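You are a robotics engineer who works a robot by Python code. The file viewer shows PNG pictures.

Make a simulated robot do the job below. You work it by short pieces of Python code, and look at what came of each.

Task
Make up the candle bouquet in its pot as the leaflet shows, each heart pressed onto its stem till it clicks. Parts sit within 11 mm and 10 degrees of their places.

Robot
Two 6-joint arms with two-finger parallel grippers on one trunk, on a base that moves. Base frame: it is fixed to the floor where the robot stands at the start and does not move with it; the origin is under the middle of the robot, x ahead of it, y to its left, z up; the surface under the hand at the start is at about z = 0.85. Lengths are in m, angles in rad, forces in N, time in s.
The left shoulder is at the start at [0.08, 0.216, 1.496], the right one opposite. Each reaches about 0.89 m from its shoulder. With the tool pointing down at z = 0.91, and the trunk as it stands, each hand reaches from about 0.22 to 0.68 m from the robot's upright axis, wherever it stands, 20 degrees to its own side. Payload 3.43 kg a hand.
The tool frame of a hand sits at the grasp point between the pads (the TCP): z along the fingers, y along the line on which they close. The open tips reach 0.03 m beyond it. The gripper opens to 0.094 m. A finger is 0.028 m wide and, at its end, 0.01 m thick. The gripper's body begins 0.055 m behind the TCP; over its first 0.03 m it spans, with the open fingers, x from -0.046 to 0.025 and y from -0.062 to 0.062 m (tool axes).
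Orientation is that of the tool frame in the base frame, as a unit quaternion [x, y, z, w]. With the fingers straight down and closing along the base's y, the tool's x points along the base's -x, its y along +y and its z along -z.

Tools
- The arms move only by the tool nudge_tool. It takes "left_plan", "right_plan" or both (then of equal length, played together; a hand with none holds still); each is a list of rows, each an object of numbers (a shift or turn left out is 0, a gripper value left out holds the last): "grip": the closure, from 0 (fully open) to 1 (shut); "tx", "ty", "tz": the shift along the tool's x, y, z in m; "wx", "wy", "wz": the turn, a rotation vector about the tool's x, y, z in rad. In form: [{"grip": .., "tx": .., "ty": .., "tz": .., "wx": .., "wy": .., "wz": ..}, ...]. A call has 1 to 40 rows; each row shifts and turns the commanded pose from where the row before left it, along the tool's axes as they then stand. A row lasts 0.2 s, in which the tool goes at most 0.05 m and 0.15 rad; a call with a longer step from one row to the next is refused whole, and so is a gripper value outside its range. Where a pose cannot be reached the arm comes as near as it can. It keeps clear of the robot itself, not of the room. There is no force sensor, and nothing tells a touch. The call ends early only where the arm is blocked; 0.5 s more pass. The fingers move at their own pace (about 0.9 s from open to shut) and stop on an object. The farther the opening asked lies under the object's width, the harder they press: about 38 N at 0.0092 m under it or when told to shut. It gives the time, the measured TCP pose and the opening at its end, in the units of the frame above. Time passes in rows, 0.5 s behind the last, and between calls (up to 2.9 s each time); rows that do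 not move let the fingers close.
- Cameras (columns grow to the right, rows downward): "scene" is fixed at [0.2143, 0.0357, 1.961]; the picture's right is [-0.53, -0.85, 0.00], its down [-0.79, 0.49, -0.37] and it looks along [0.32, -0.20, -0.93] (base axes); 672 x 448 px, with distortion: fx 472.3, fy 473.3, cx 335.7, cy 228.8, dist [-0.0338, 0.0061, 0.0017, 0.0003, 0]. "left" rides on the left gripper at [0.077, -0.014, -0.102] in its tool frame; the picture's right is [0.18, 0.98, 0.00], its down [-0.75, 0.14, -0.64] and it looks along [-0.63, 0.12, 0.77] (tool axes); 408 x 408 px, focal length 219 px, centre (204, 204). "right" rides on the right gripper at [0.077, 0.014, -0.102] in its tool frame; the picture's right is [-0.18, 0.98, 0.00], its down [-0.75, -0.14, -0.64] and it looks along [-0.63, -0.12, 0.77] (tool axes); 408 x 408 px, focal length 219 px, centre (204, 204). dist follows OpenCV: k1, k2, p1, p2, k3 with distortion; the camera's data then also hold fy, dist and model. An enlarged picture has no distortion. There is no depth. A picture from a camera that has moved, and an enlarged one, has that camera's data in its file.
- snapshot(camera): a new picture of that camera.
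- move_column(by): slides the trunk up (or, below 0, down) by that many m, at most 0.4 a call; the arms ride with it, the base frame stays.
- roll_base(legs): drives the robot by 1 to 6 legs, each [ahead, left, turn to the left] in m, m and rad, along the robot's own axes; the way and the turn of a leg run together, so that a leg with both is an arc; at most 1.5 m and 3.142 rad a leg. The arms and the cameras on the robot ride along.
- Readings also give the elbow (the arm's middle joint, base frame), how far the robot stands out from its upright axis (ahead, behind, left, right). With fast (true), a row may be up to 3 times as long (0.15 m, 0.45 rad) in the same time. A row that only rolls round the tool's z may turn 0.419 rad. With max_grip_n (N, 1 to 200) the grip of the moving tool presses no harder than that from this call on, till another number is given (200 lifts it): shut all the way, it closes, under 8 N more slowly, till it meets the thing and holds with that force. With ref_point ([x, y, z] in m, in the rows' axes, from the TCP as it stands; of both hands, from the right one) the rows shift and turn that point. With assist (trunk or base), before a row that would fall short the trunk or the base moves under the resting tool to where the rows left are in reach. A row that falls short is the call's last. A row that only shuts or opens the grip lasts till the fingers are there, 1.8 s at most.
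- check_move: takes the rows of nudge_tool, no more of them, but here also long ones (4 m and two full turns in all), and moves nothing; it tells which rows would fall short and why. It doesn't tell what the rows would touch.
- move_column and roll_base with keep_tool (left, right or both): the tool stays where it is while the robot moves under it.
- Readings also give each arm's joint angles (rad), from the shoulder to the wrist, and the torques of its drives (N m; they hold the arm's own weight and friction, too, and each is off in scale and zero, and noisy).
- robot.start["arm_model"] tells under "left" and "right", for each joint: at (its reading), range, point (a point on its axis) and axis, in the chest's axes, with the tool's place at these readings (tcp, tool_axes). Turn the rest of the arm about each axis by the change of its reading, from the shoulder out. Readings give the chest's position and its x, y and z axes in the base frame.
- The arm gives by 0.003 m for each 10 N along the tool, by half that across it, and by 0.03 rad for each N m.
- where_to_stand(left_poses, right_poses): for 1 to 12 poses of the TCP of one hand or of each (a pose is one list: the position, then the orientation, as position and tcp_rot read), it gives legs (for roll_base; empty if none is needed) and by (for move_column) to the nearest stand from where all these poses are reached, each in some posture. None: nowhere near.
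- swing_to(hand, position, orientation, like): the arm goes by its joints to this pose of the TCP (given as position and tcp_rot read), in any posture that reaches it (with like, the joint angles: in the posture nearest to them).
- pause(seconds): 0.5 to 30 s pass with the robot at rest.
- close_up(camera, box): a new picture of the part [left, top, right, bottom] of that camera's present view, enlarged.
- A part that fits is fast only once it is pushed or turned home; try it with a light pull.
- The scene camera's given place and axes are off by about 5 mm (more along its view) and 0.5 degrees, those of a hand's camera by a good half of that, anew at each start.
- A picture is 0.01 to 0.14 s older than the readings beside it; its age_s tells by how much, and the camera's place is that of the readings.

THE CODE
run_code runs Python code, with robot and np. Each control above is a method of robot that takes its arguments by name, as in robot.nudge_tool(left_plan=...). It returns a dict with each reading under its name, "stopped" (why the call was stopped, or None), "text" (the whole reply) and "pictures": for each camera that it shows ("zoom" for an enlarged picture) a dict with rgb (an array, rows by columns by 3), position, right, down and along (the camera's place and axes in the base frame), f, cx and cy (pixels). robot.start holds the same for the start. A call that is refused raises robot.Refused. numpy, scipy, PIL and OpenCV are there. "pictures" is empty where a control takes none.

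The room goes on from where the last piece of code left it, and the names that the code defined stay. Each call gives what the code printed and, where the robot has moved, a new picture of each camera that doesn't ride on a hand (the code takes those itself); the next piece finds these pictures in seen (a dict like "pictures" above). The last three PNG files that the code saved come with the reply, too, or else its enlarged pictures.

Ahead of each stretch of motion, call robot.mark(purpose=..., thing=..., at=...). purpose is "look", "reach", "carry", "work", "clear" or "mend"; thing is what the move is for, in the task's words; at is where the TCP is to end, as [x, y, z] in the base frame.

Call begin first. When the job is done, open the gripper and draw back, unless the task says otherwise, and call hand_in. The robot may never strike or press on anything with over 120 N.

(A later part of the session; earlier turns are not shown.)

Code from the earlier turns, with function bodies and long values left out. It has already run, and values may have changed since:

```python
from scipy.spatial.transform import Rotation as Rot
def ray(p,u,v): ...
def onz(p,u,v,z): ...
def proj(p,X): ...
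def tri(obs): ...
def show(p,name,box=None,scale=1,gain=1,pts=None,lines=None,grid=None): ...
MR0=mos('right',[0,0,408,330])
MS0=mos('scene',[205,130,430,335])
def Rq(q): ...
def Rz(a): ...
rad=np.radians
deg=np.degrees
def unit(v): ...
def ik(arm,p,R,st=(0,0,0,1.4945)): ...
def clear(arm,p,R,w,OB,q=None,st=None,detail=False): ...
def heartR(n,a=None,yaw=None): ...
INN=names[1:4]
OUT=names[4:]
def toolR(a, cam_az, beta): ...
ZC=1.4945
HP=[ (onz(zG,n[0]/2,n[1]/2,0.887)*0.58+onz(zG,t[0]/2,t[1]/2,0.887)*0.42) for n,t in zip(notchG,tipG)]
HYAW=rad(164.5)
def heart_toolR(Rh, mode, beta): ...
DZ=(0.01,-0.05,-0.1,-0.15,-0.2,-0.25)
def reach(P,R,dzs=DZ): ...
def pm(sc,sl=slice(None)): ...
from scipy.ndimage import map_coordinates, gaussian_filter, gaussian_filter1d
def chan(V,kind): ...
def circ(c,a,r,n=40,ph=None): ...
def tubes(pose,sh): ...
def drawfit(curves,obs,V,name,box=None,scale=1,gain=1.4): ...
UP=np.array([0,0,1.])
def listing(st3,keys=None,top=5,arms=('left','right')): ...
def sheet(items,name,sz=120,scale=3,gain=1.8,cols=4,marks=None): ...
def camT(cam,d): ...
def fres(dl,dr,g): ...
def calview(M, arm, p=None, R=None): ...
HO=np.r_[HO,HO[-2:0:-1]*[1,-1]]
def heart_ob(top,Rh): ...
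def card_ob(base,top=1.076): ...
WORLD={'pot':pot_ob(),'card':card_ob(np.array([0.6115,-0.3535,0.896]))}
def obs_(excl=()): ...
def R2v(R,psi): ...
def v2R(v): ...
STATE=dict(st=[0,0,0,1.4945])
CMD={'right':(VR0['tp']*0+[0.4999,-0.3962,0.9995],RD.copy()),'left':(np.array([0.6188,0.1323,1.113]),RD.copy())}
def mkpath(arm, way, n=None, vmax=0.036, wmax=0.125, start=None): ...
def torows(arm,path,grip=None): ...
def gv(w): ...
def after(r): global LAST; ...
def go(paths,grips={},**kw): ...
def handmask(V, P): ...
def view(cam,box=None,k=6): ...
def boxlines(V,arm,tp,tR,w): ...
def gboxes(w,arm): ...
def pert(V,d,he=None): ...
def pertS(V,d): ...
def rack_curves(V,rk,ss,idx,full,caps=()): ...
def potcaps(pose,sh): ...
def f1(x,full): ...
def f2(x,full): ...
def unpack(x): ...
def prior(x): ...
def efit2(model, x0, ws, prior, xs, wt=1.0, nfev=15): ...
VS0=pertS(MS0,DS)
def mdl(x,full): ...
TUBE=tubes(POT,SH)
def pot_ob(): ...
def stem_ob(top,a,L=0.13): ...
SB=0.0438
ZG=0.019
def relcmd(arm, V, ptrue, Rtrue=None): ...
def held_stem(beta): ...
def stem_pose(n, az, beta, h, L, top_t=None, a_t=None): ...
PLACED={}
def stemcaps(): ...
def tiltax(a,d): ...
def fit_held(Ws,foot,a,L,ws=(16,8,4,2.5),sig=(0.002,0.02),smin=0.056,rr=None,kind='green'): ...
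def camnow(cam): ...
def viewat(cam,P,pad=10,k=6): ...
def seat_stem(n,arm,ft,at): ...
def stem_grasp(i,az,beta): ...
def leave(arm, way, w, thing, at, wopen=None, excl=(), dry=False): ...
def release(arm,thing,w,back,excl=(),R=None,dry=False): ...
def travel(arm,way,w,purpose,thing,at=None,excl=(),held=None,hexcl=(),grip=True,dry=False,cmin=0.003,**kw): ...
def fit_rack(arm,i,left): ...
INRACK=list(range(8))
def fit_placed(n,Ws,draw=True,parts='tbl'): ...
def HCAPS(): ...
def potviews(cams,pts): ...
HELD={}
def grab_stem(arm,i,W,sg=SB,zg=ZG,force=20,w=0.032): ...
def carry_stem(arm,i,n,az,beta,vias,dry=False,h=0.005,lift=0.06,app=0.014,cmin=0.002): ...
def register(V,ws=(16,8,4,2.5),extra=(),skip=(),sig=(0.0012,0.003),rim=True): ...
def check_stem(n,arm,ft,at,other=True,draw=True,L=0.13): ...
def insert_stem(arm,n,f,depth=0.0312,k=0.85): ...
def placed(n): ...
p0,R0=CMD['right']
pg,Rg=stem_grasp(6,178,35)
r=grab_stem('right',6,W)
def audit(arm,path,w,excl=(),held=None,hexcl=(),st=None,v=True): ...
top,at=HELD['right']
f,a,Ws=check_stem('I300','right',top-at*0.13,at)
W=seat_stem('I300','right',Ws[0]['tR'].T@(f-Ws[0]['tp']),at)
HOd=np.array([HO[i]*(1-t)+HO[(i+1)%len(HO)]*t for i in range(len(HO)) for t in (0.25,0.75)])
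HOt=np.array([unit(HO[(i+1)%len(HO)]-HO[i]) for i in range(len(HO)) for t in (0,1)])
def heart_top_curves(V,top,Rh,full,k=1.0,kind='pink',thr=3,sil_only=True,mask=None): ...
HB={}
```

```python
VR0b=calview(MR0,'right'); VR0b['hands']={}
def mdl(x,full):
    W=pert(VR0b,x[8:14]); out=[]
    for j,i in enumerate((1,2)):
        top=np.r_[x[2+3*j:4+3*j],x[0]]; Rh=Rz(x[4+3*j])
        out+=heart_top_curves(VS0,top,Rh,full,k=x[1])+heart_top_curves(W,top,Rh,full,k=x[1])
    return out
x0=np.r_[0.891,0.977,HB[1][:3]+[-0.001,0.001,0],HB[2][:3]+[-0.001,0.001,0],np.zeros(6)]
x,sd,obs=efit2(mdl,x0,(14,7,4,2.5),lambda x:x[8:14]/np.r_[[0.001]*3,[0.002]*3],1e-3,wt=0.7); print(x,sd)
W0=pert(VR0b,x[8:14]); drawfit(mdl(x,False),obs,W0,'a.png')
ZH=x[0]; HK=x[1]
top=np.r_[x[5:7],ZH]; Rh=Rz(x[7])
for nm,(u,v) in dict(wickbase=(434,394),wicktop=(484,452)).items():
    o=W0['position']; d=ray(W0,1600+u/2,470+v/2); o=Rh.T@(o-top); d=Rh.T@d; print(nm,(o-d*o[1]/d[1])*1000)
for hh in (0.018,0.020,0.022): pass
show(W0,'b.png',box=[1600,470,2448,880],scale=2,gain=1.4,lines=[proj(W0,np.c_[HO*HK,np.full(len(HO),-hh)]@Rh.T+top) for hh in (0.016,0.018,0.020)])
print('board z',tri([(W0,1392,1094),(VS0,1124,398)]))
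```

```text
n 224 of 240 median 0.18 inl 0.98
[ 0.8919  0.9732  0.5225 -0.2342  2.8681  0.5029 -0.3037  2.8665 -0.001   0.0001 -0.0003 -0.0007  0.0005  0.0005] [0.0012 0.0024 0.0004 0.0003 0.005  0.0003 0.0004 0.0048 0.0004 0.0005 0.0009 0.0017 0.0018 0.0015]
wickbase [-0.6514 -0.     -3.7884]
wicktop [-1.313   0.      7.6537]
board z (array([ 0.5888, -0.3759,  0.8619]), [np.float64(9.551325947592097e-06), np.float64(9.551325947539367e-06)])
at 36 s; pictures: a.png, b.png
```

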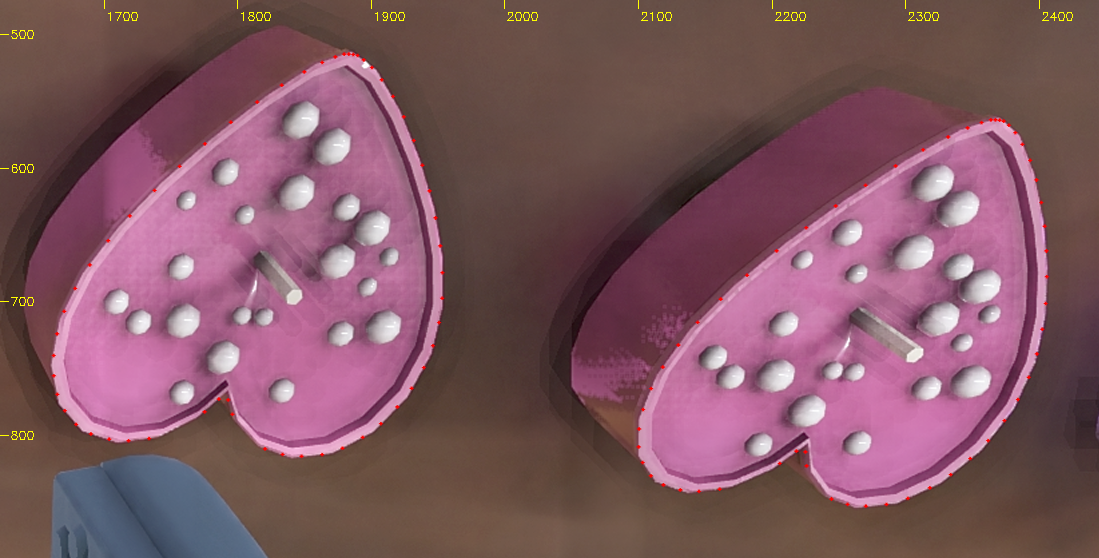

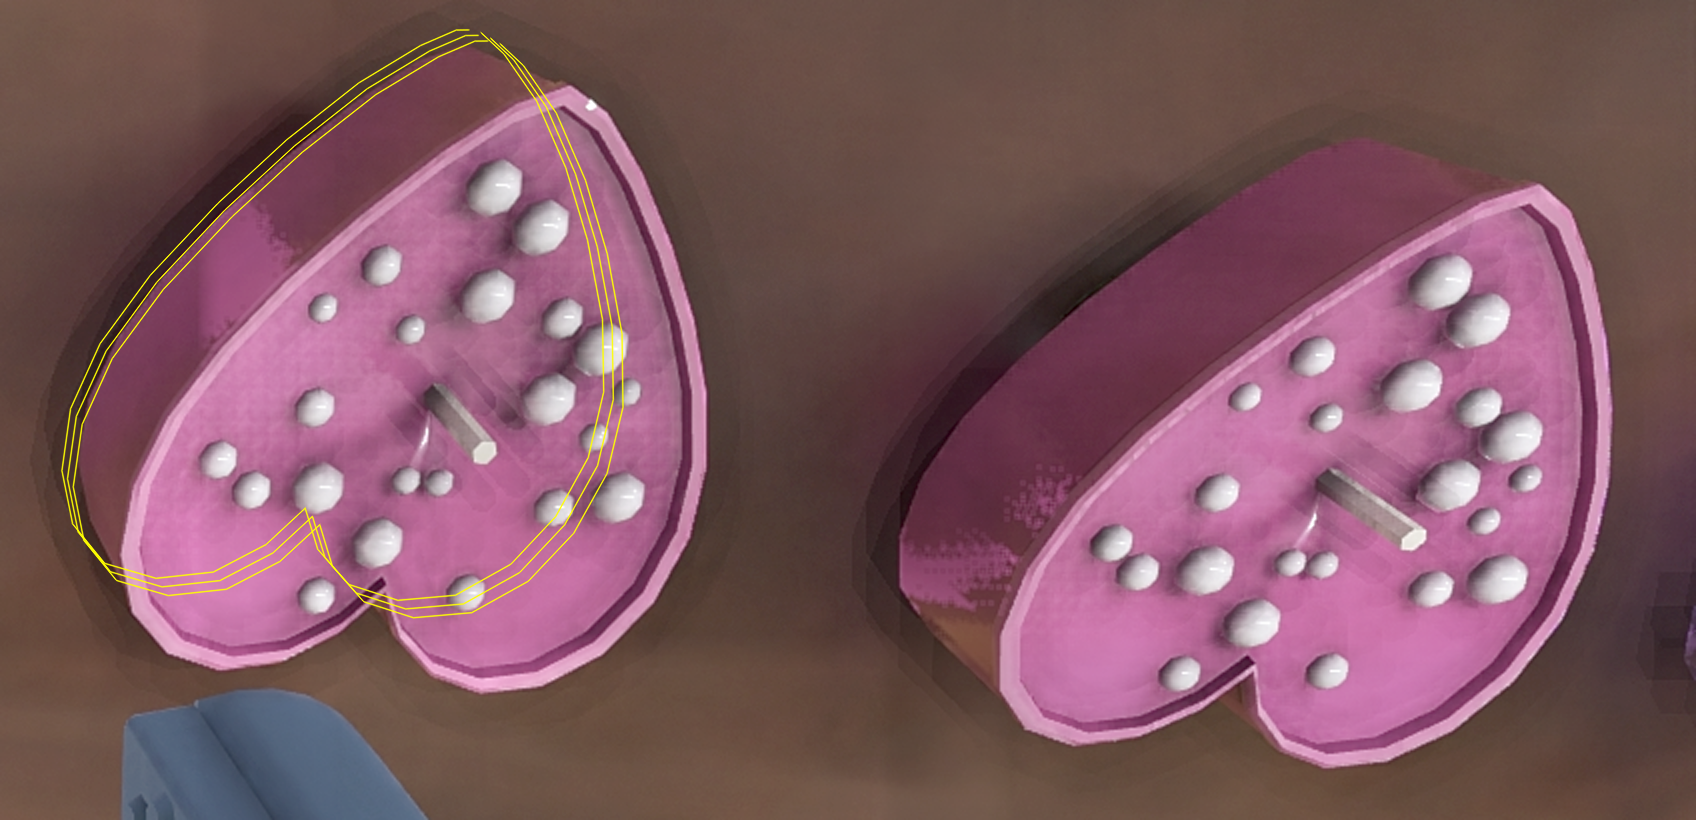

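```python
HO=HO*HK+[0.0004,0]; HOd=HOd*HK+[0.0004,0]; print(HO.min(0),HO.max(0))
HYAW=rad(164.25); HP=[]
for i in range(9):
    P=onz(VS0,*proj(VS0,np.r_[HB[i][:2],0.887]),ZH)-Rz(HYAW)[:,0]*0.0004; HP.append(P); WORLD['bh%d'%i]=heart_ob(P,Rz(HYAW))
def heart_ob(top,Rh):
    P=[np.c_[HO*k,np.full(len(HO),z)] for k,z in ((1,0),(0.96,-0.01),(0.92,-0.019),(0.5,0),(0.45,-0.030))]+[np.array([[0,0,0.003],[0,0,0.008]])]
    P=np.concatenate(P)@Rh.T+top; return np.c_[P,np.full(len(P),0.0008)]
placed('I300')
def leaned(n):
    T,aT=TUBE[n]; out=unit(aT*[1,1,0]); a=unit(aT+unit(out-aT*(out@aT))*0.036); return T-aT*0.0298+a*0.13,a
HT=0.018; ZR=0.015
def bouquet_ob(stems,hearts):
    O=[WORLD['pot']]+[stem_ob(*leaned(n)) for n in stems]+[heart_ob(leaned(n)[0]+leaned(n)[1]*HT,heartR(n,leaned(n)[1])) for n in hearts]
    return np.concatenate(O)
OPT={}
for n in INN+OUT:
    top,a=leaned(n); oth=[m for m in (INN if n in INN else INN+OUT) if m!=n]; OB=bouquet_ob(oth,oth); o=[]
    for b in (-35,-30,-25,-20,-15,-10,0,10,15,20,25,30,35):
        for mode in (90,-90):
            R=heart_toolR(heartR(n,a),mode,rad(b)); p=top+a*HT-R[:,2]*ZR; P=[p-a*0.004,p+a*0.025]
            cl=min(clear('right',x,R,0.054,OB) for x in P)
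            if cl>0.002: o.append(dict(b=b,az=mode,R=R,P=P,cl=cl))
    OPT['h'+n]=o
    if n in OUT:
        T,a=TUBE[n]; OB=bouquet_ob(oth,INN); o=[]
        for b in (0,10,20,30,40):
            for az in range(-180,180,10):
                R=toolR(a,rad(az),rad(b)); p=T+a*(0.1-SB)-R[:,2]*ZG; P=[p,p+a*0.042]
                cl=min(clear('left',x,R,0.024,OB) for x in P+[p+a*0.021])
                if cl>0.003: o.append(dict(b=b,az=az,R=R,P=P,cl=cl))
        OPT['s'+n]=o
gx=np.arange(-0.08,0.161,0.02); gy=np.arange(-0.40,0.41,0.02); G=np.array([(x,y) for x in gx for y in gy])
SC={}
for k,opts in OPT.items():
    sc=np.full(len(G),-9.)
    for o in opts:
        if o['b']<0: continue
        sc=np.maximum(sc,np.minimum(reach(o['P'],o['R'],DZ[:3])/0.12,o['cl']/0.008))
    SC[k]=sc
for pre in ('hI','hO'):
    print(pre); pm(np.minimum.reduce([SC[k] for k in SC if k[:2]==pre]),slice(0,16))
for k in ('sO90','sO150'): print(k); pm(SC[k],slice(3,36))
```

```text
[-0.0216 -0.0223] [0.0217 0.0223]
hI
     -40 -38 -36 -34 -32 -30 -28 -26 -24 -22 -20 -18 -16 -14 -12 -10
  -8  -9  -9  -4   5  11  15  16  19  17  20  23  25  24  24  22  20
  -6  -9   0   8  13  15  17  17  20  23  22  21  21  20  20  18  17
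  -4   2  10  12  16  15  19  21  20  19  18  17  17  16  16  15  14
  -2  11  13  14  16  20  18  17  15  15  14  13  13  13  13  12  11
   0  14  13  18  17  15  14  13  12  11  10  10  10  10  10  10   8
   2  14  17  15  13  11  10   9   8   7   7   7   7   7   7   7   6
   4  16  13  11   9   8   6   6   5   4   4   4   4   4   4   5   3
   6  11   9   7   5   4   3   2   2   1   1   1   1   1   2   2   2
   8   9   5   4   2   1   0  -1  -1  -2  -2  -2  -2  -1  -1   0   0
  10   5   2   0  -1  -2  -3  -4  -4  -4  -4  -4  -4  -4  -3  -3  -2
  12   3   0  -3  -4  -5  -6  -6  -7  -7  -7  -7  -6  -6  -5  -5  -4
  14   1  -2  -5  -7  -8  -9  -9  -9  -9  -9  -9  -9  -8  -7  -7  -6
  16  -1  -4  -7  -9  -9  -9  -9  -9  -9  -9  -9  -9  -9  -9  -8  -7
hO
     -40 -38 -36 -34 -32 -30 -28 -26 -24 -22 -20 -18 -16 -14 -12 -10
  -8  -9  -9  -9  -9  -9  -9  -9  -6   2   5   5   8   9   9   9   9
  -6  -9  -9  -9  -9  -9  -8   3   5   8   9   9   9  11  12  11  10
  -4  -9  -9  -9  -9   1   6   9   9  10  12  12  10   9   8   8   7
  -2  -9  -9  -5   5   9   9  12  12  12  11   9   8   7   6   5   4
   0  -9   0   8   9  12  12  12  13  11   9   7   5   3   2   1   0
   2   2   9  11  12  12  14  12  10   8   6   3   1   0  -2  -2  -3
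   4   9  12  12  14  12  12  10   8   6   3   1  -1  -3  -5  -4  -6
   6  12  12  12  15  12  10   9   6   4   1  -1  -4  -6  -7  -7  -7
   8  13  13  15  12  10   9   6   5   2  -1  -3  -6  -8  -9  -9  -9
  10  14  15  12  10   9   7   5   3   0  -2  -5  -8  -9  -9  -9  -9
  12  15  13  11   9   8   5   5   2  -1  -4  -7  -9  -9  -9  -9  -9
  14  12  11   9   8   6   5   4   1  -2  -5  -8  -9  -9  -9  -9  -9
  16  10   9   8   6   5   5   3   0  -3  -6  -9  -9  -9  -9  -9  -9
sO90
     -34 -32 -30 -28 -26 -24 -22 -20 -18 -16 -14 -12 -10  -8  -6  -4  -2   0   2   4   6   8  10  12  14  16  18  20  22  24  26  28  30
  -8  -9  -9  -9  -9  -9  -9  -9  -9  -9  -9  -9  -9  -9  -9  -9  -9  -9  -9  -9  -9  -9  -9  -9  -9  -9  -9  -9  -9  -9  -9  -9  -9  -9
  -6  -9  -9  -9  -9  -9  -9  -9  -9  -9  -9  -9  -9  -9  -9  -9  -9  -9  -9  -9  -9  -9  -9  -9  -9  -9  -9  -9  -9  -9  -9  -9  -9  -9
  -4  -9  -9  -9  -9  -9  -9  -9  -9  -9  -9  -9  -9  -9  -9  -9  -9  -9  -9  -9  -9  -9  -9  -9  -9  -9  -9  -9  -9  -9  -9  -9  -9  -9
  -2  -9  -9  -9  -9  -9  -9  -9  -9  -9  -9  -7  -3  -1   1   2   2   2   1   0  -2  -6  -9  -9  -9  -9  -9  -9  -9  -9  -9  -9  -9  -9
   0  -9  -9  -9  -9  -5  -2   0   2   1   1   3   5   5   4   3   3   3   3   4   5   3   1   1   3   2   0  -2  -6  -9  -9  -9  -9  -9
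   2  -1   3   6   6   6   6   6   6   3   1   1   3   5   6   6   7   7   6   5   4   2   3   3   5   6   5   4   7   7   5   3  -1  -9
   4   6   6   6   6   6   6   6   6   8   8   6   5   4   3   2   2   2   2   3   4   5   5   7   7   4   5   7  10   9   7   9  10   8
   6   7   7   7   6   6   9   8   6   6   6   6   6   5   3   1  -1   2   2   2   3   4   5   7   9   9   9   8   7   7  10  10  10  10
   8   7   7   7  10   7   6   6   6   6   6   5   3   2   0  -1  -2  -2  -2  -1  -2  -1   0   2   4   6   8  10  10  10  10  10  10  10
  10   7  11   7   7   7   7   7   6   6   4   2   0  -2  -4  -5  -6  -7  -8  -7  -7  -5  -4  -2   0   2   4   6   9  10  10  10  10  10
  12   9   7   7   7   7   6   6   6   3   1  -1  -3  -5  -7  -9  -9  -9  -9  -9  -9  -9  -7  -5  -3  -1   1   4   6   9  10  11  12  10
  14   7   9   9   7   7   6   6   4   1  -1  -4  -6  -8  -9  -9  -9  -9  -9  -9  -9  -9  -9  -8  -6  -3  -1   1   4   6   9  10  11  13
  16   9   9   7   7   6   6   5   2  -1  -3  -6  -8  -9  -9  -9  -9  -9  -9  -9  -9  -9  -9  -9  -8  -5  -3  -1   2   4   7  10  10  11
sO150
     -34 -32 -30 -28 -26 -24 -22 -20 -18 -16 -14 -12 -10  -8  -6  -4  -2   0   2   4   6   8  10  12  14  16  18  20  22  24  26  28  30
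  -8  -9  -9  -9  -9  -9  -9  -9  -9  -9  -9  -9  -9  -9  -9  -9  -9  -9  -9  -9  -1   3   4   4   4   4   4   4   4   4   4   4   4   4
  -6  -9  -9  -9  -9  -9  -9  -9  -9  -9  -9  -9  -9  -9  -9  -9  -9  -1   4   4   4   4   4   5   7   9  10  11  11  11  11  11  10   9
  -4  -9  -9  -9  -9  -9  -9  -9  -9  -9  -9  -9  -9  -9  -9   0   4   4   4   4   7  10  10  11  12  14  15  17  17  17  17  17  17  17
  -2  -9  -9  -9  -9  -9  -9  -9  -9  -9  -9  -9   0   1   4   5   6   4   4   4   7  10  12  13  15  16  17  17  17  17  17  17  17  17
   0  -9  -9  -9  -9  -9  -9  -9  -9  -6   2   1   5   3   4   4   6   8   9   9   9   9   9  10  12  14  15  17  17  17  17  17  17  19
   2  -9  -9  -9  -9  -9  -9  -7   1   2   4   0   3   7   8   6   5   4   4   7  10  12  14  16  17  17  17  17  17  17  17  19  19  19
   4  -9  -9  -9  -9  -9   1   1   3   2   5   8   5   3   4   4   4   8   8   9   9  10  12  13  15  17  17  17  18  18  18  18  19  19
   6  -9  -9  -9  -1   1   4   3   5   7   4   5   4   4   4   4   4   4   4   5   6   7   9  10  12  14  16  17  17  18  19  19  19  19
   8  -9  -1   3   3   4   3   8   6   4   2   4   3   2   2   2   3   4   4   4   4   4   6   8  10  12  14  17  17  17  18  19  19  20
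  10   4   3   6   2   6   6   5   2   0   1   0  -1  -2  -2  -1   0   1   2   3   4   4   4   5   8  10  12  15  17  17  17  19  19  19
  12   6   5   4   8   6   3   2   0  -2  -4  -5  -5  -5  -5  -4  -3  -2  -1   1   3   4   4   4   6   8  11  13  16  17  17  18  19  19
  14   5   6   7   6   5   1   0  -4  -6  -8  -8  -9  -9  -8  -7  -6  -5  -3  -2   0   3   4   4   4   6   9  12  15  17  17  17  19  19
  16   6   6   7   4   0  -2  -6  -9  -9  -9  -9  -9  -9  -9  -9  -9  -7  -6  -4  -2   0   3   4   4   5   7  10  13  17  17  17  19  19
at 36 s; pictures: none, as the robot has not moved
```

```python
p0,R0=CMD['right']; P=mkpath('right',[(p0-R0[:,2]*0.055+UP*0.004,R0)]); audit('right',P,0.032)
robot.mark(purpose='clear',thing='stem',at=P[-1][0].tolist())
go({'right':[(p0,R0)]+P,'left':[CMD['left']]*(len(P)+1)},{'right':gv(0.032),'left':gv(0.03)})
WORLD['sI300']=stem_ob(*PLACED['I300'])
ST=np.array([-0.048,-0.05,-0.14]); print(ik('left',*CMD['left'],(*ST,ZC)))
leg=(Rz(-ST[2]/2)@np.r_[ST[:2],0])[:2]/np.sinc(ST[2]/2/np.pi); print(leg)
pr=Rz(ST[2])@CMD['right'][0]+[ST[0],ST[1],0]; print(pr)
old=dict(LAST)
robot.mark(purpose='reach',thing='purple heart',at=pr.tolist())
r=robot.roll_base(legs=[[float(leg[0]),float(leg[1]),float(ST[2])]],keep_tool='left'); after(r); print(r['text'])
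```

```text
right: 4 rows, margin 0.26 at 3 (end 0.26), clear 8 mm sI300 at 0, joint step 0.07
right t 38.6 at [0.4228, -0.0271, 1.114] err mm [-0.2  0.1  2.2] mrad [4. 2. 1.] grip 0.0321 chest z 1.4961
left t 38.6 at [0.4498, 0.3464, 1.1127] err mm [0.5 1.  0.2] mrad [-3. -2. -3.] grip 0.0298 chest z 1.4961
(array([ 1.0503,  0.2141,  0.    ,  1.5792,  1.2651, -1.8426, -1.4279]), np.float64(0.16450108086799853))
[-0.0444 -0.0533]
[ 0.3671 -0.136   1.1118]
time_s: 40.8
left_position: [0.4531, 0.3481, 1.112]
left_tcp_rot: [0.345, 0.742, -0.242, 0.521]
left_grip_width: 0.0298
left_joint angles: [1.051, 0.216, 0.0, 1.574, 1.269, -1.841, -1.433]
left_joint torques: [0.25, 11.97, -0.18, 7.73, 0.95, 0.16, -0.01]
left_elbow: [0.1318, 0.2421, 1.1479]
right_position: [0.3684, -0.1343, 1.1131]
right_tcp_rot: [-0.142, 0.923, 0.044, 0.354]
right_grip_width: 0.0321
right_joint angles: [-0.55, -0.201, 0.0, 2.314, -0.093, -1.388, 0.089]
right_joint torques: [-0.04, 5.91, 0.36, 7.67, -0.15, 0.74, -0.02]
right_elbow: [-0.0326, -0.2887, 1.1299]
trunk travel left (down, up): [-0.827, 0.013]
robot x, y, heading: [-0.0501, -0.0528, -0.133]
stands out: [0.48, 0.382, 0.655, 0.353]
chest position: [-0.0472, -0.0486, 1.4954]
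chest axes: [[0.9904, -0.1382, -0.0007], [0.1382, 0.9904, -0.0009], [0.0008, 0.0008, 1.0]]
at 41 s; pictures: scene
```

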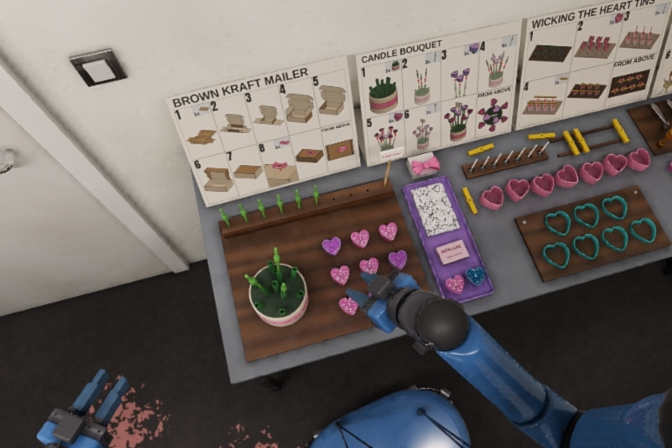

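```python
h=STATE['st'][2]; pr=Rz(h)@(CMD['right'][0]-[0.0003,0.0003,0])+[STATE['st'][0],STATE['st'][1],0]; print(pr,LAST['right_position'])
CMD['right']=(pr+[0,0,0.0005],Rz(h)@CMD['right'][1]); print(Rot.from_matrix(Rq(LAST['right_tcp_rot'])@CMD['right'][1].T).as_rotvec())
CMD['left']=(np.array(LAST['left_position'])-[0,0.0005,0],Rq(LAST['left_tcp_rot']))
Ws=potviews(['left','scene'],[PLACED[n][0]+UP*0.02 for n in INN])
for n in INN: PLACED[n]=fit_placed(n,Ws,draw=False); WORLD['s'+n]=stem_ob(*PLACED[n])
show(Ws[0],'a.png',gain=1.3,scale=1.3,pts=[proj(Ws[0],PLACED[n][0]) for n in INN]); show(Ws[1],'b.png',gain=1.3,scale=2,pts=[proj(Ws[1],PLACED[n][0]) for n in INN])
ST=tuple(STATE['st'][:3])
for n in INN+OUT:
    print(n,[(o['az'],o['b'],round(min(ik('right',p,o['R'],STATE['st'])[1] for p in o['P']),2),round(o['cl']*1000)) for o in OPT['h'+n] if min(ik('right',p,o['R'],STATE['st'])[1] for p in o['P'])>0.05])
for mode in (90,-90):
    for b in (15,25,35):
        R=heart_toolR(Rz(HYAW),mode,rad(b)); print(mode,b,[round(min(ik('right',h-R[:,2]*ZR+UP*d,R,STATE['st'])[1] for d in (0,0.05)),2) for h in HP])
```

```text
[ 0.3677 -0.1343  1.1118] [0.3684, -0.1343, 1.1131]
[0.0032 0.0033 0.0003]
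n 514 of 920 median 0.26 inl 0.91
left pose fix [ 1.8 -0.3  1.   1.3 -1.  -0.1]
n 732 of 1040 median 0.19 inl 0.99
scene pose fix [-1.   0.8  0.9  0.1  0.1  0.3]
n 226 of 448 median 0.28 inl 0.91
I180 top above mouth 99.8 side [ 0.88  4.   -0.5 ] lean deg 2.01 sd [0.09 0.1  0.14 1.44 1.49]
n 211 of 448 median 0.16 inl 0.98
I60 top above mouth 99.9 side [ 2.91 -2.83 -0.49] lean deg 1.98 sd [0.11 0.11 0.31 2.12 1.54]
n 199 of 448 median 0.24 inl 0.92
I300 top above mouth 98.8 side [-0.96 -0.2  -0.12] lean deg 0.33 sd [0.09 0.17 0.16 1.89 2.16]
I180 [(90, -35, np.float64(0.27), 22), (90, -30, np.float64(0.22), 24), (90, -25, np.float64(0.17), 26), (90, -20, np.float64(0.14), 27), (90, -15, np.float64(0.1), 28), (90, -10, np.float64(0.08), 29), (-90, -10, np.float64(0.14), 27), (90, 0, np.float64(0.06), 29), (-90, 0, np.float64(0.06), 29), (90, 10, np.float64(0.14), 27), (-90, 10, np.float64(0.08), 29), (-90, 15, np.float64(0.1), 28), (-90, 20, np.float64(0.14), 27), (-90, 25, np.float64(0.17), 26), (-90, 30, np.float64(0.22), 24), (-90, 35, np.float64(0.27), 22)]
I60 [(90, -35, np.float64(0.12), 22), (90, -30, np.float64(0.09), 24), (-90, -30, np.float64(0.07), 24), (90, -25, np.float64(0.07), 26), (-90, 25, np.float64(0.07), 26), (90, 30, np.float64(0.07), 24), (-90, 30, np.float64(0.09), 24), (-90, 35, np.float64(0.12), 22)]
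I300 [(-90, -35, np.float64(0.18), 24), (-90, -30, np.float64(0.16), 24), (-90, -25, np.float64(0.15), 25), (-90, -20, np.float64(0.14), 25), (-90, -15, np.float64(0.13), 26), (-90, -10, np.float64(0.08), 27), (90, 10, np.float64(0.08), 27), (90, 15, np.float64(0.15), 26), (90, 20, np.float64(0.24), 25), (90, 25, np.float64(0.33), 25), (90, 30, np.float64(0.43), 24), (90, 35, np.float64(0.54), 24)]
O90 [(90, -35, np.float64(0.37), 4), (90, -30, np.float64(0.35), 7), (90, -25, np.float64(0.33), 10), (90, -20, np.float64(0.34), 12), (90, -15, np.float64(0.15), 15), (-90, 15, np.float64(0.15), 15), (-90, 20, np.float64(0.34), 12), (-90, 25, np.float64(0.33), 10), (-90, 30, np.float64(0.35), 7), (-90, 35, np.float64(0.37), 4)]
O30 [(-90, -35, np.float64(0.15), 21), (-90, -30, np.float64(0.14), 22), (-90, -25, np.float64(0.12), 23), (-90, -20, np.float64(0.11), 25), (-90, -15, np.float64(0.09), 26), (-90, -10, np.float64(0.07), 27), (90, 10, np.float64(0.07), 27), (90, 15, np.float64(0.09), 26), (90, 20, np.float64(0.11), 25), (90, 25, np.float64(0.12), 23), (90, 30, np.float64(0.14), 22), (90, 35, np.float64(0.15), 21)]
O330 [(-90, -35, np.float64(0.36), 16), (-90, -30, np.float64(0.31), 17), (-90, -25, np.float64(0.27), 17), (-90, -20, np.float64(0.24), 18), (-90, -15, np.float64(0.22), 19), (-90, -10, np.float64(0.2), 20), (90, 0, np.float64(0.1), 21), (-90, 0, np.float64(0.1), 21), (90, 10, np.float64(0.28), 20), (90, 15, np.float64(0.37), 19), (90, 20, np.float64(0.47), 18), (90, 25, np.float64(0.45), 17), (90, 30, np.float64(0.45), 17), (90, 35, np.float64(0.45), 16)]
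O270 [(-90, -35, np.float64(0.43), 21), (-90, -30, np.float64(0.38), 22), (-90, -25, np.float64(0.32), 23), (-90, -20, np.float64(0.27), 25), (-90, -15, np.float64(0.21), 26), (-90, -10, np.float64(0.15), 27), (90, 0, np.float64(0.05), 27), (-90, 0, np.float64(0.05), 27), (90, 10, np.float64(0.15), 27), (90, 15, np.float64(0.21), 26), (90, 20, np.float64(0.27), 25), (90, 25, np.float64(0.32), 23), (90, 30, np.float64(0.38), 22), (90, 35, np.float64(0.43), 21)]
O210 [(90, -35, np.float64(0.2), 4), (90, -30, np.float64(0.18), 7), (90, -25, np.float64(0.16), 10), (90, -20, np.float64(0.15), 12), (90, -15, np.float64(0.14), 15), (90, -10, np.float64(0.14), 17), (90, 0, np.float64(0.16), 21), (-90, 0, np.float64(0.16), 21), (-90, 10, np.float64(0.14), 17), (-90, 15, np.float64(0.14), 15), (-90, 20, np.float64(0.15), 12), (-90, 25, np.float64(0.16), 10), (-90, 30, np.float64(0.18), 7), (-90, 35, np.float64(0.2), 4)]
O150 [(90, -35, np.float64(0.1), 10), (90, -30, np.float64(0.1), 13), (90, -25, np.float64(0.09), 16), (-90, 25, np.float64(0.37), 16), (-90, 30, np.float64(0.45), 13), (-90, 35, np.float64(0.47), 10)]
90 15 [np.float64(0.53), np.float64(0.47), np.float64(0.41), np.float64(0.45), np.float64(0.38), np.float64(0.33), np.float64(0.4), np.float64(0.35), np.float64(0.29)]
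90 25 [np.float64(0.55), np.float64(0.51), np.float64(0.44), np.float64(0.52), np.float64(0.43), np.float64(0.35), np.float64(0.49), np.float64(0.41), np.float64(0.32)]
90 35 [np.float64(0.5), np.float64(0.55), np.float64(0.46), np.float64(0.58), np.float64(0.47), np.float64(0.37), np.float64(0.57), np.float64(0.45), np.float64(0.33)]
-90 15 [np.float64(-0.37), np.float64(0.37), np.float64(0.35), np.float64(0.28), np.float64(0.24), np.float64(0.23), np.float64(0.16), np.float64(0.14), np.float64(0.16)]
-90 25 [np.float64(-0.49), np.float64(-0.34), np.float64(0.35), np.float64(0.26), np.float64(0.2), np.float64(0.2), np.float64(0.11), np.float64(0.09), np.float64(0.11)]
-90 35 [np.float64(-0.63), np.float64(-0.46), np.float64(-0.32), np.float64(-0.4), np.float64(0.19), np.float64(0.18), np.float64(0.08), np.float64(0.04), np.float64(0.07)]
at 41 s; pictures: a.png, b.png
```

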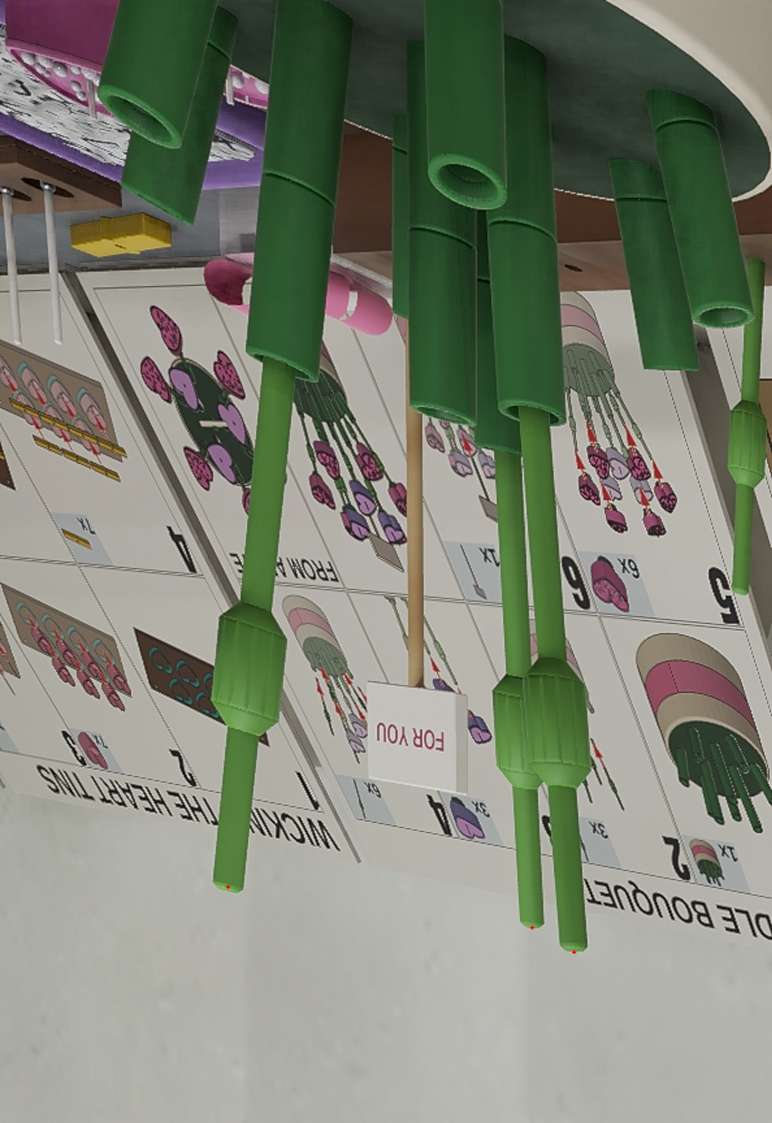

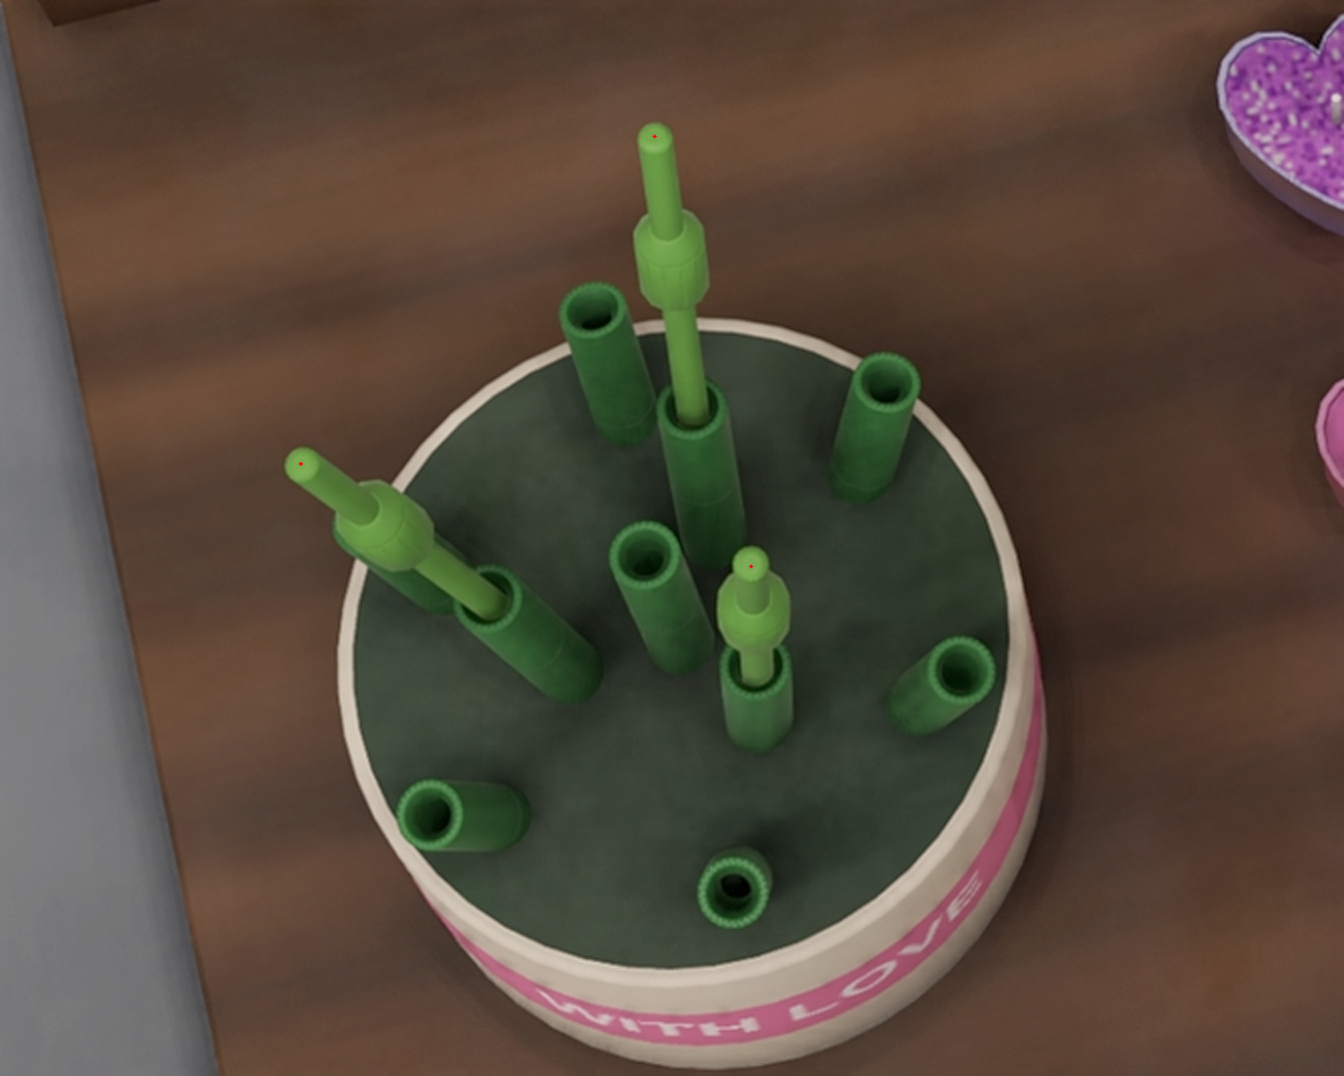

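```python
ONB=list(range(9))
def heart_grasp(i,mode,beta):
    R=heart_toolR(Rz(HYAW),mode,rad(beta)); return HP[i]-R[:,2]*ZR,R
def fit_board_heart(arm,i):
    V=viewat(arm,np.array([HP[i]+[dx,dy,dz] for dx in(-0.024,0.024) for dy in (-0.024,0.024) for dz in (0,-0.03)]),14)
    def mdl(x,full): return heart_top_curves(V,HP[i]+x[:3],Rz(HYAW+x[3]),full)
    def mdl0(x,full): return [c[:4]+('pink',-1,3,c[7]&(((c[2]*(V['position']-c[1])).sum(1))<0) if full else None) for c in mdl(x,full)]
    pr=lambda x:x/np.array([0.002,0.002,0.0015,0.01])
    x,sd,obs=efit2(mdl0,np.zeros(4),(20,10),pr,1e-3,wt=0.7)
    x,sd,obs=efit2(mdl,x,(6,4,2.5),pr,1e-3,wt=0.7)
    print('heart off',(x*1000).round(1),(sd*1000).round(2)); drawfit(mdl(x,False),obs,V,'a.png',box=[0,0,V['rgb'].shape[1],V['rgb'].shape[0]],scale=1.3); return V,HP[i]+x[:3],Rz(HYAW+x[3])
pg,Rg=heart_grasp(0,90,25)
travel('right',[(pg-Rg[:,2]*0.08,Rg,0.03),(pg-Rg[:,2]*0.04,Rg)],0.057,'reach','purple heart',at=pg)
V,htop,Rh=fit_board_heart('right',0)
```

```text
right: 12 rows, margin 0.27 at 0 (end 0.62), clear 19 mm bh0 at 11, joint step 0.22
right t 43.6 at [0.5358, -0.1871, 0.9433] err mm [-0.2  0.3  1.5] mrad [7. 2. 1.] grip 0.0568 chest z 1.4951
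n 31 of 60 median 1.05 inl 0.45
n 44 of 60 median 0.49 inl 0.66
heart off [ 1.   0.8 -4.2  1.9] [0.15 0.42 0.36 6.33]
at 44 s; pictures: scene, a.png
```

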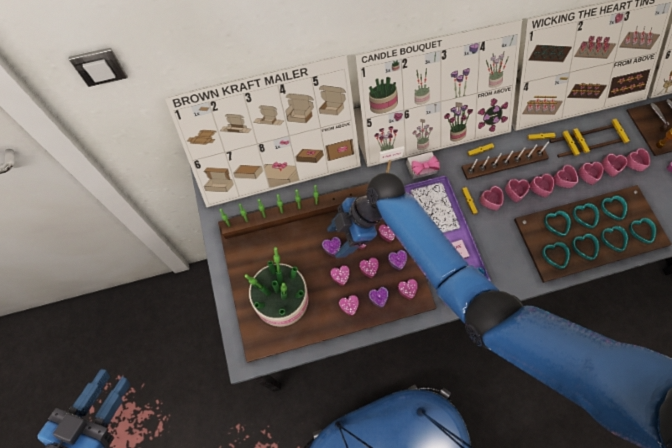

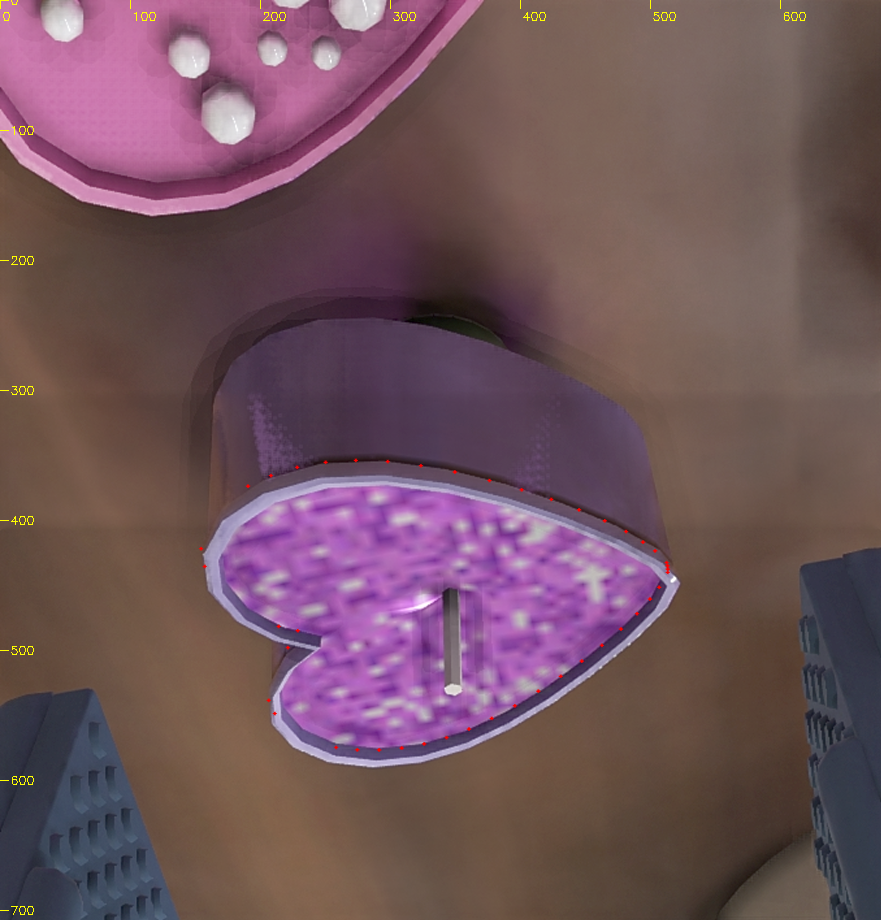

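```python
def coarse(V,curves,rng=24,step=2):
    sc=0; sh=np.array([(a,b) for a in np.arange(-rng,rng+.1,step) for b in np.arange(-rng,rng+.1,step)])
    for (V_,P,E,Tn,kind,pol,thr,vis) in curves:
        P,E,Tn=P[vis],E[vis],Tn[vis]
        if not len(P): continue
        x=proj(V,P); t=proj(V,P+Tn*1e-4)-x; t/=np.linalg.norm(t,axis=1,keepdims=True); n=np.c_[t[:,1],-t[:,0]]; n*=np.sign(((proj(V,P+E*1e-4)-x)*n).sum(1))[:,None]
        C=chan(V,kind); Q=x[None]+sh[:,None]-0.5; f=lambda Z:map_coordinates(C,[Z[...,1],Z[...,0]],order=1,mode='nearest')
        g=(f(Q+2*n)-f(Q-2*n)); g=np.abs(g) if pol==0 else g*pol; sc=sc+np.tanh(g/25).sum(1)
    return sh[np.argmax(sc)]
def shift3(V,P,duv):
    z=(P-V['position'])@V['along']; return (duv[0]*V['right']+duv[1]*V['down'])*z/V['f']
def fit_heart(V,top0,Rh0,sig=(0.002,0.002,0.0015,0.015),tilt=1e-4,draw=True,rng=24):
    def pose(x): return top0+x[:3],Rot.from_rotvec(Rh0@x[[4,5,3]]).as_matrix()@Rh0
    def mdl(x,full): return heart_top_curves(V,*pose(x),full)
    d=shift3(V,top0,coarse(V,mdl(np.zeros(6),True),rng))
    x,sd,obs=efit2(mdl,np.r_[d,0,0,0],(5,3.5,2.5),lambda x:x/np.r_[sig,tilt,tilt],1e-3,wt=0.7)
    print('heart off',(x*1000).round(1),(sd*1000).round(2))
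    if draw: drawfit(mdl(x,False),obs,V,'a.png',box=[0,0,V['rgb'].shape[1],V['rgb'].shape[0]],scale=1.3)
    return pose(x)
def fit_board_heart(arm,i):
    V=viewat(arm,np.array([HP[i]+[dx,dy,dz] for dx in(-0.024,0.024) for dy in (-0.024,0.024) for dz in (0,-0.03)]),14)
    return (V,*fit_heart(V,HP[i],Rz(HYAW)))
htop,Rh=fit_heart(V,HP[0],Rz(HYAW))
for nm,(u,v) in dict(wickbase=(451,590),wicktop=(453,689)).items():
    o=V['position']; d=ray(V,u/1.3,v/1.3); o=Rh.T@(o-htop); d=Rh.T@d; print(nm,(o-d*o[1]/d[1])*1000)
ls=[proj(V,np.c_[HO*k,np.full(len(HO),-hh)]@Rh.T+htop) for k,hh in ((1,0.0018),(0.92,0.018))]+[proj(V,circ(htop-UP*0.030,UP,0.008)[0])]
show(V,'b.png',box=[100,200,600,620],scale=2.4,gain=1.8,lines=ls)
```

```text
n 56 of 60 median 0.28 inl 0.95
heart off [ 0.  -0.2 -1.1 -1.1 -0.  -0. ] [0.1  0.21 0.19 4.93 0.1  0.1 ]
wickbase [-0.2276  0.     -4.1281]
wicktop [-0.9569  0.      7.7293]
at 44 s; pictures: a.png, b.png
```

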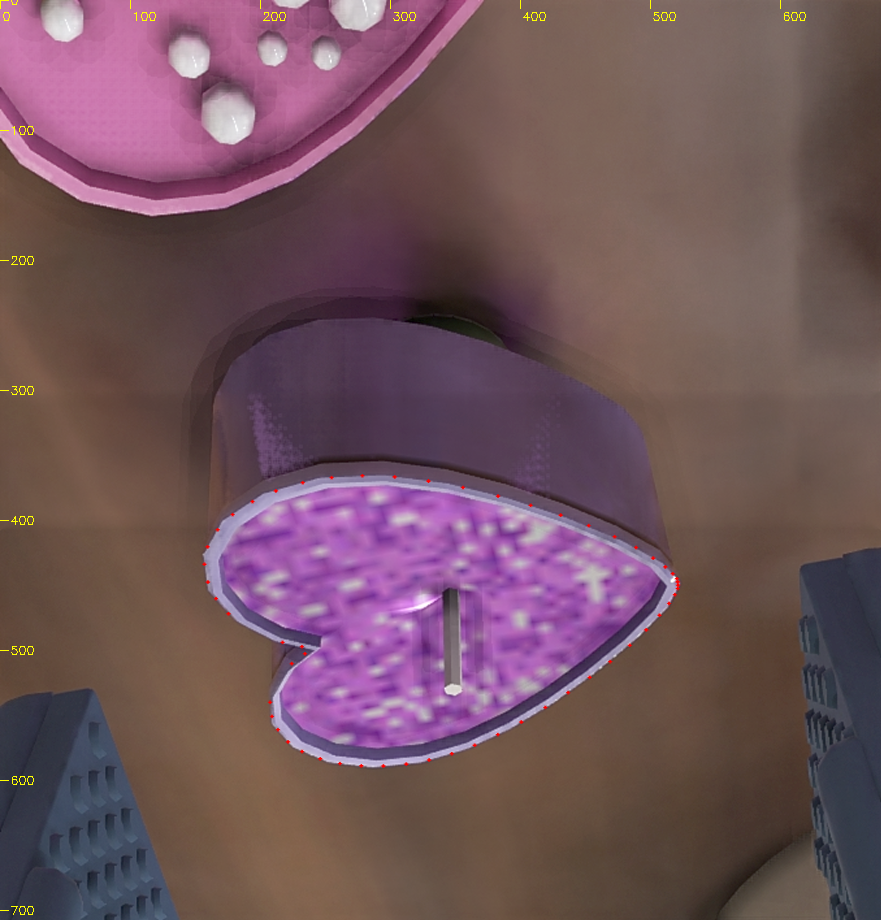

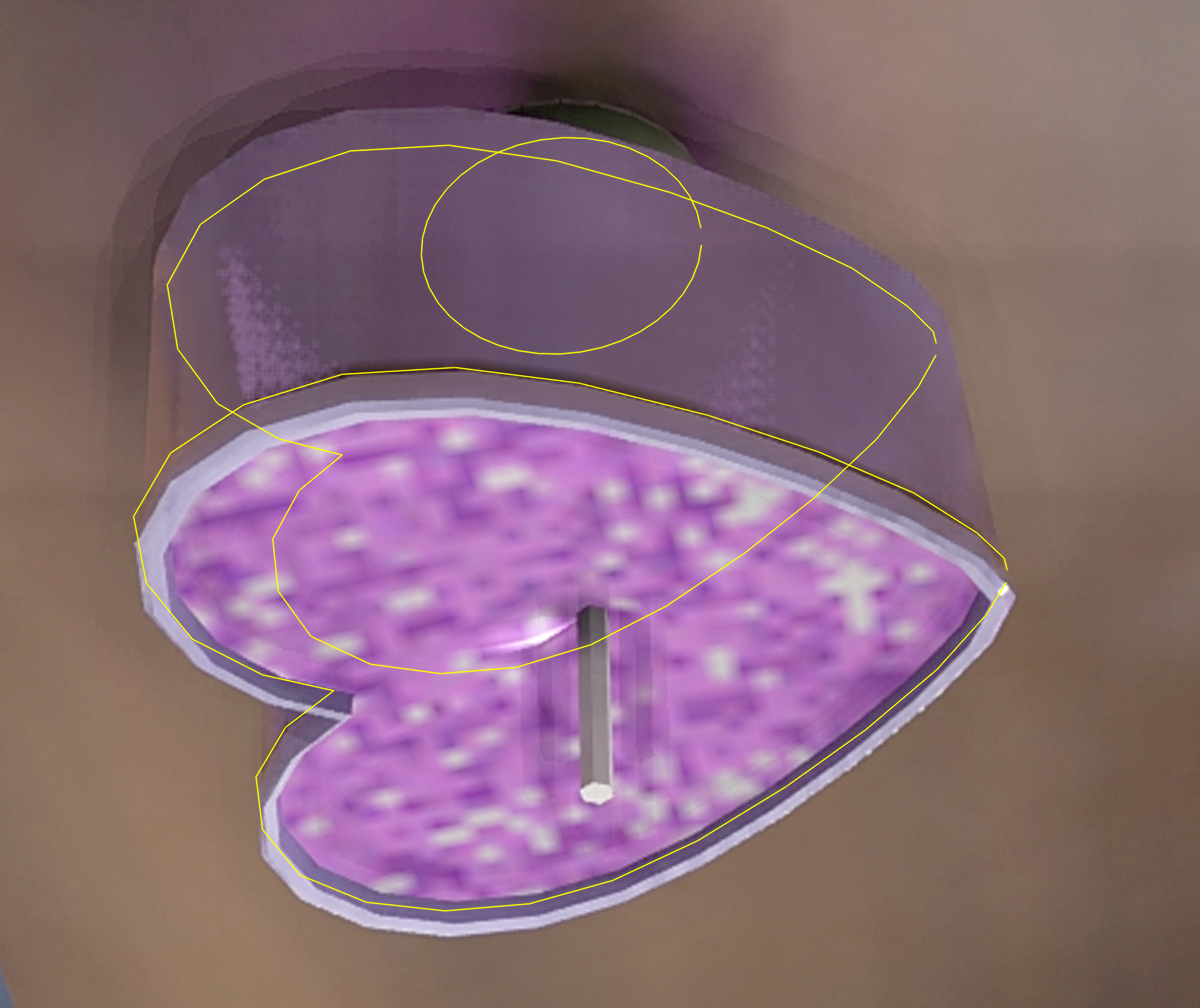

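```python
def grab_heart(arm,i,V,htop,thing,force=35):
    pg=htop-V['tR'][:,2]*ZR; pc,Rc=relcmd(arm,V,pg)
    P=mkpath(arm,[(pc-Rc[:,2]*0.022,Rc,0.01),(pc,Rc,0,0.015)]); m,c=audit(arm,P,0.057); assert c>0.002 and m>0
    robot.mark(purpose='reach',thing=thing,at=pc.tolist())
    r=go({arm:P+[P[-1]]},{arm:[gv(0.057)]*len(P)+[1.0]},max_grip_n=force)
    assert 0.038<r[arm+'_grip_width']<0.046
    V2=view(arm,[140,90,270,220]); top,Rh=fit_heart(V2,V2['tp']+V2['tR'][:,2]*ZR,V2['tR']@V['tR'].T@Rz(HYAW),sig=(0.001,0.001,0.001,0.03),tilt=0.02,rng=12)
    HELD[arm]=(V2['tR'].T@(top-V2['tp']),V2['tR'].T@Rh); print('heart in tool',HELD[arm][0]*1000,'turn deg',deg(Rot.from_matrix(Rh@Rz(HYAW).T).as_rotvec()).round(2)); return V2
V2=grab_heart('right',0,V,htop,'purple heart')
```

```text
right: 4 rows, margin 0.54 at 3 (end 0.54), clear 5 mm bh0 at 2, joint step 0.08
right t 45.9 at [0.5407, -0.1727, 0.9045] err mm [-0.3 -0.2 -0.1] mrad [ 7.  2. -1.] grip 0.0417 chest z 1.4951
n 37 of 60 median 0.36 inl 0.86
heart off [ 0.8  0.8  0.8 13.4  2.3 -8.5] [ 0.23  0.55  0.36 11.57  4.53  4.12]
heart in tool [-1.2375 -0.5355 14.7436] turn deg [0.1  0.45 0.81]
at 46 s; pictures: scene, a.png
```

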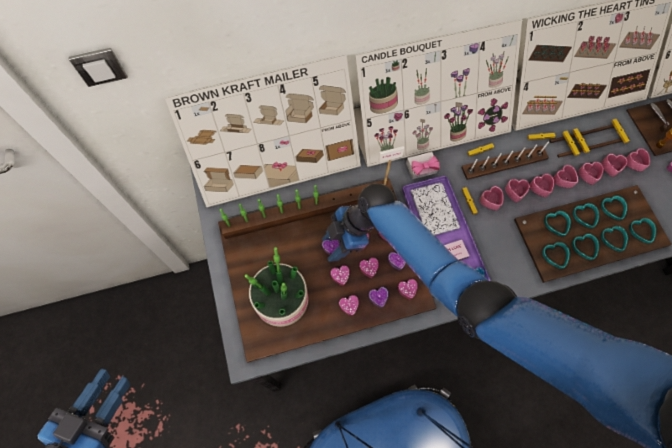

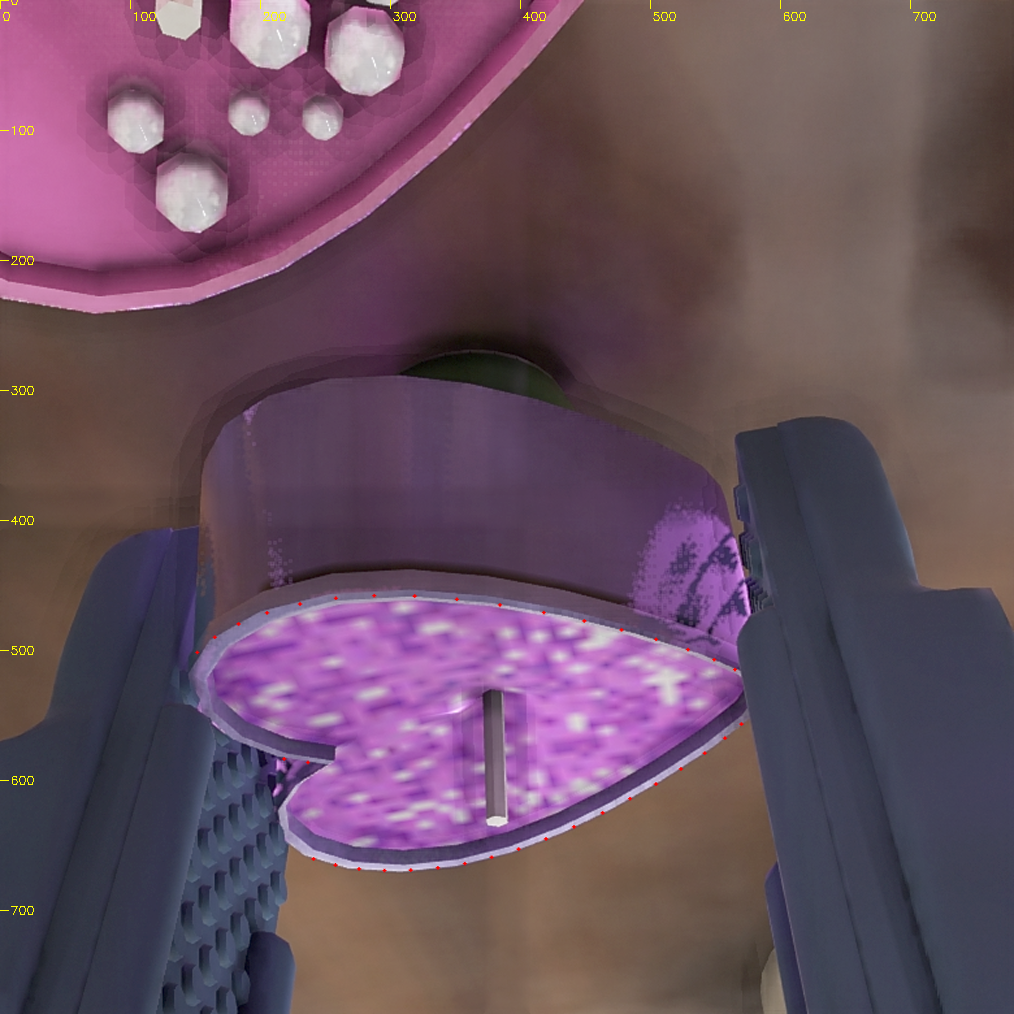

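```python
HH=0.032
HELD['right']=(np.array([-0.0003,-0.0002,ZR]),V['tR'].T@Rz(HYAW))
def heart_pose(arm,n,gap,a=None,top=None):
    tt_,Rt=HELD[arm]; st,sa=PLACED[n]; a=sa if a is None else a; R=heartR(n,a)@Rt.T
    return (st if top is None else top)+a*(HH+gap)-R@tt_,R
def held_heart_ob(arm): return heart_ob(*HELD[arm])
def carry_heart(arm,i,n,vias,thing,dry=False,gap=0.008,app=0.012,a=None,lift=0.045,cmin=0.002):
    p1,R1=heart_pose(arm,n,gap,a); p0,R0=CMD[arm]; aS=PLACED[n][1] if a is None else a
    v0,v1=R2v(R0,0.3),R2v(R1,0.3)
    way=[(p0+UP*lift,R0,0.03,0.03)]+[(p1+v[0],v2R(v0*(1-v[1])+v1*v[1]),v[2]) for v in vias]+[(p1+aS*app,R1,0.008),(p1,R1,0,0.01)]
    r=travel(arm,way,0.043,'carry',thing,at=p1-aS*(gap+0.012),excl=['bh%d'%i],held=held_heart_ob(arm),grip=False,dry=dry,cmin=cmin)
    if not dry: WORLD.pop('bh%d'%i); ONB.remove(i)
    return r
carry_heart('right',0,'I300',[(np.array([0.0,-0.085,0.008]),0.85,0.06)],'purple heart',dry=True,gap=0.010);
```

```text
right: 14 rows, margin 0.24 at 9 (end 0.31), clear 19 mm bh3 at 0, joint step 0.21
 held: 25 26 27 35 45 49 58 69 69 68 70 75 80 78 77 76 74 65 58 46 37 27 20 17 16 13 10sI300
at 46 s; pictures: none, as the robot has not moved
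```

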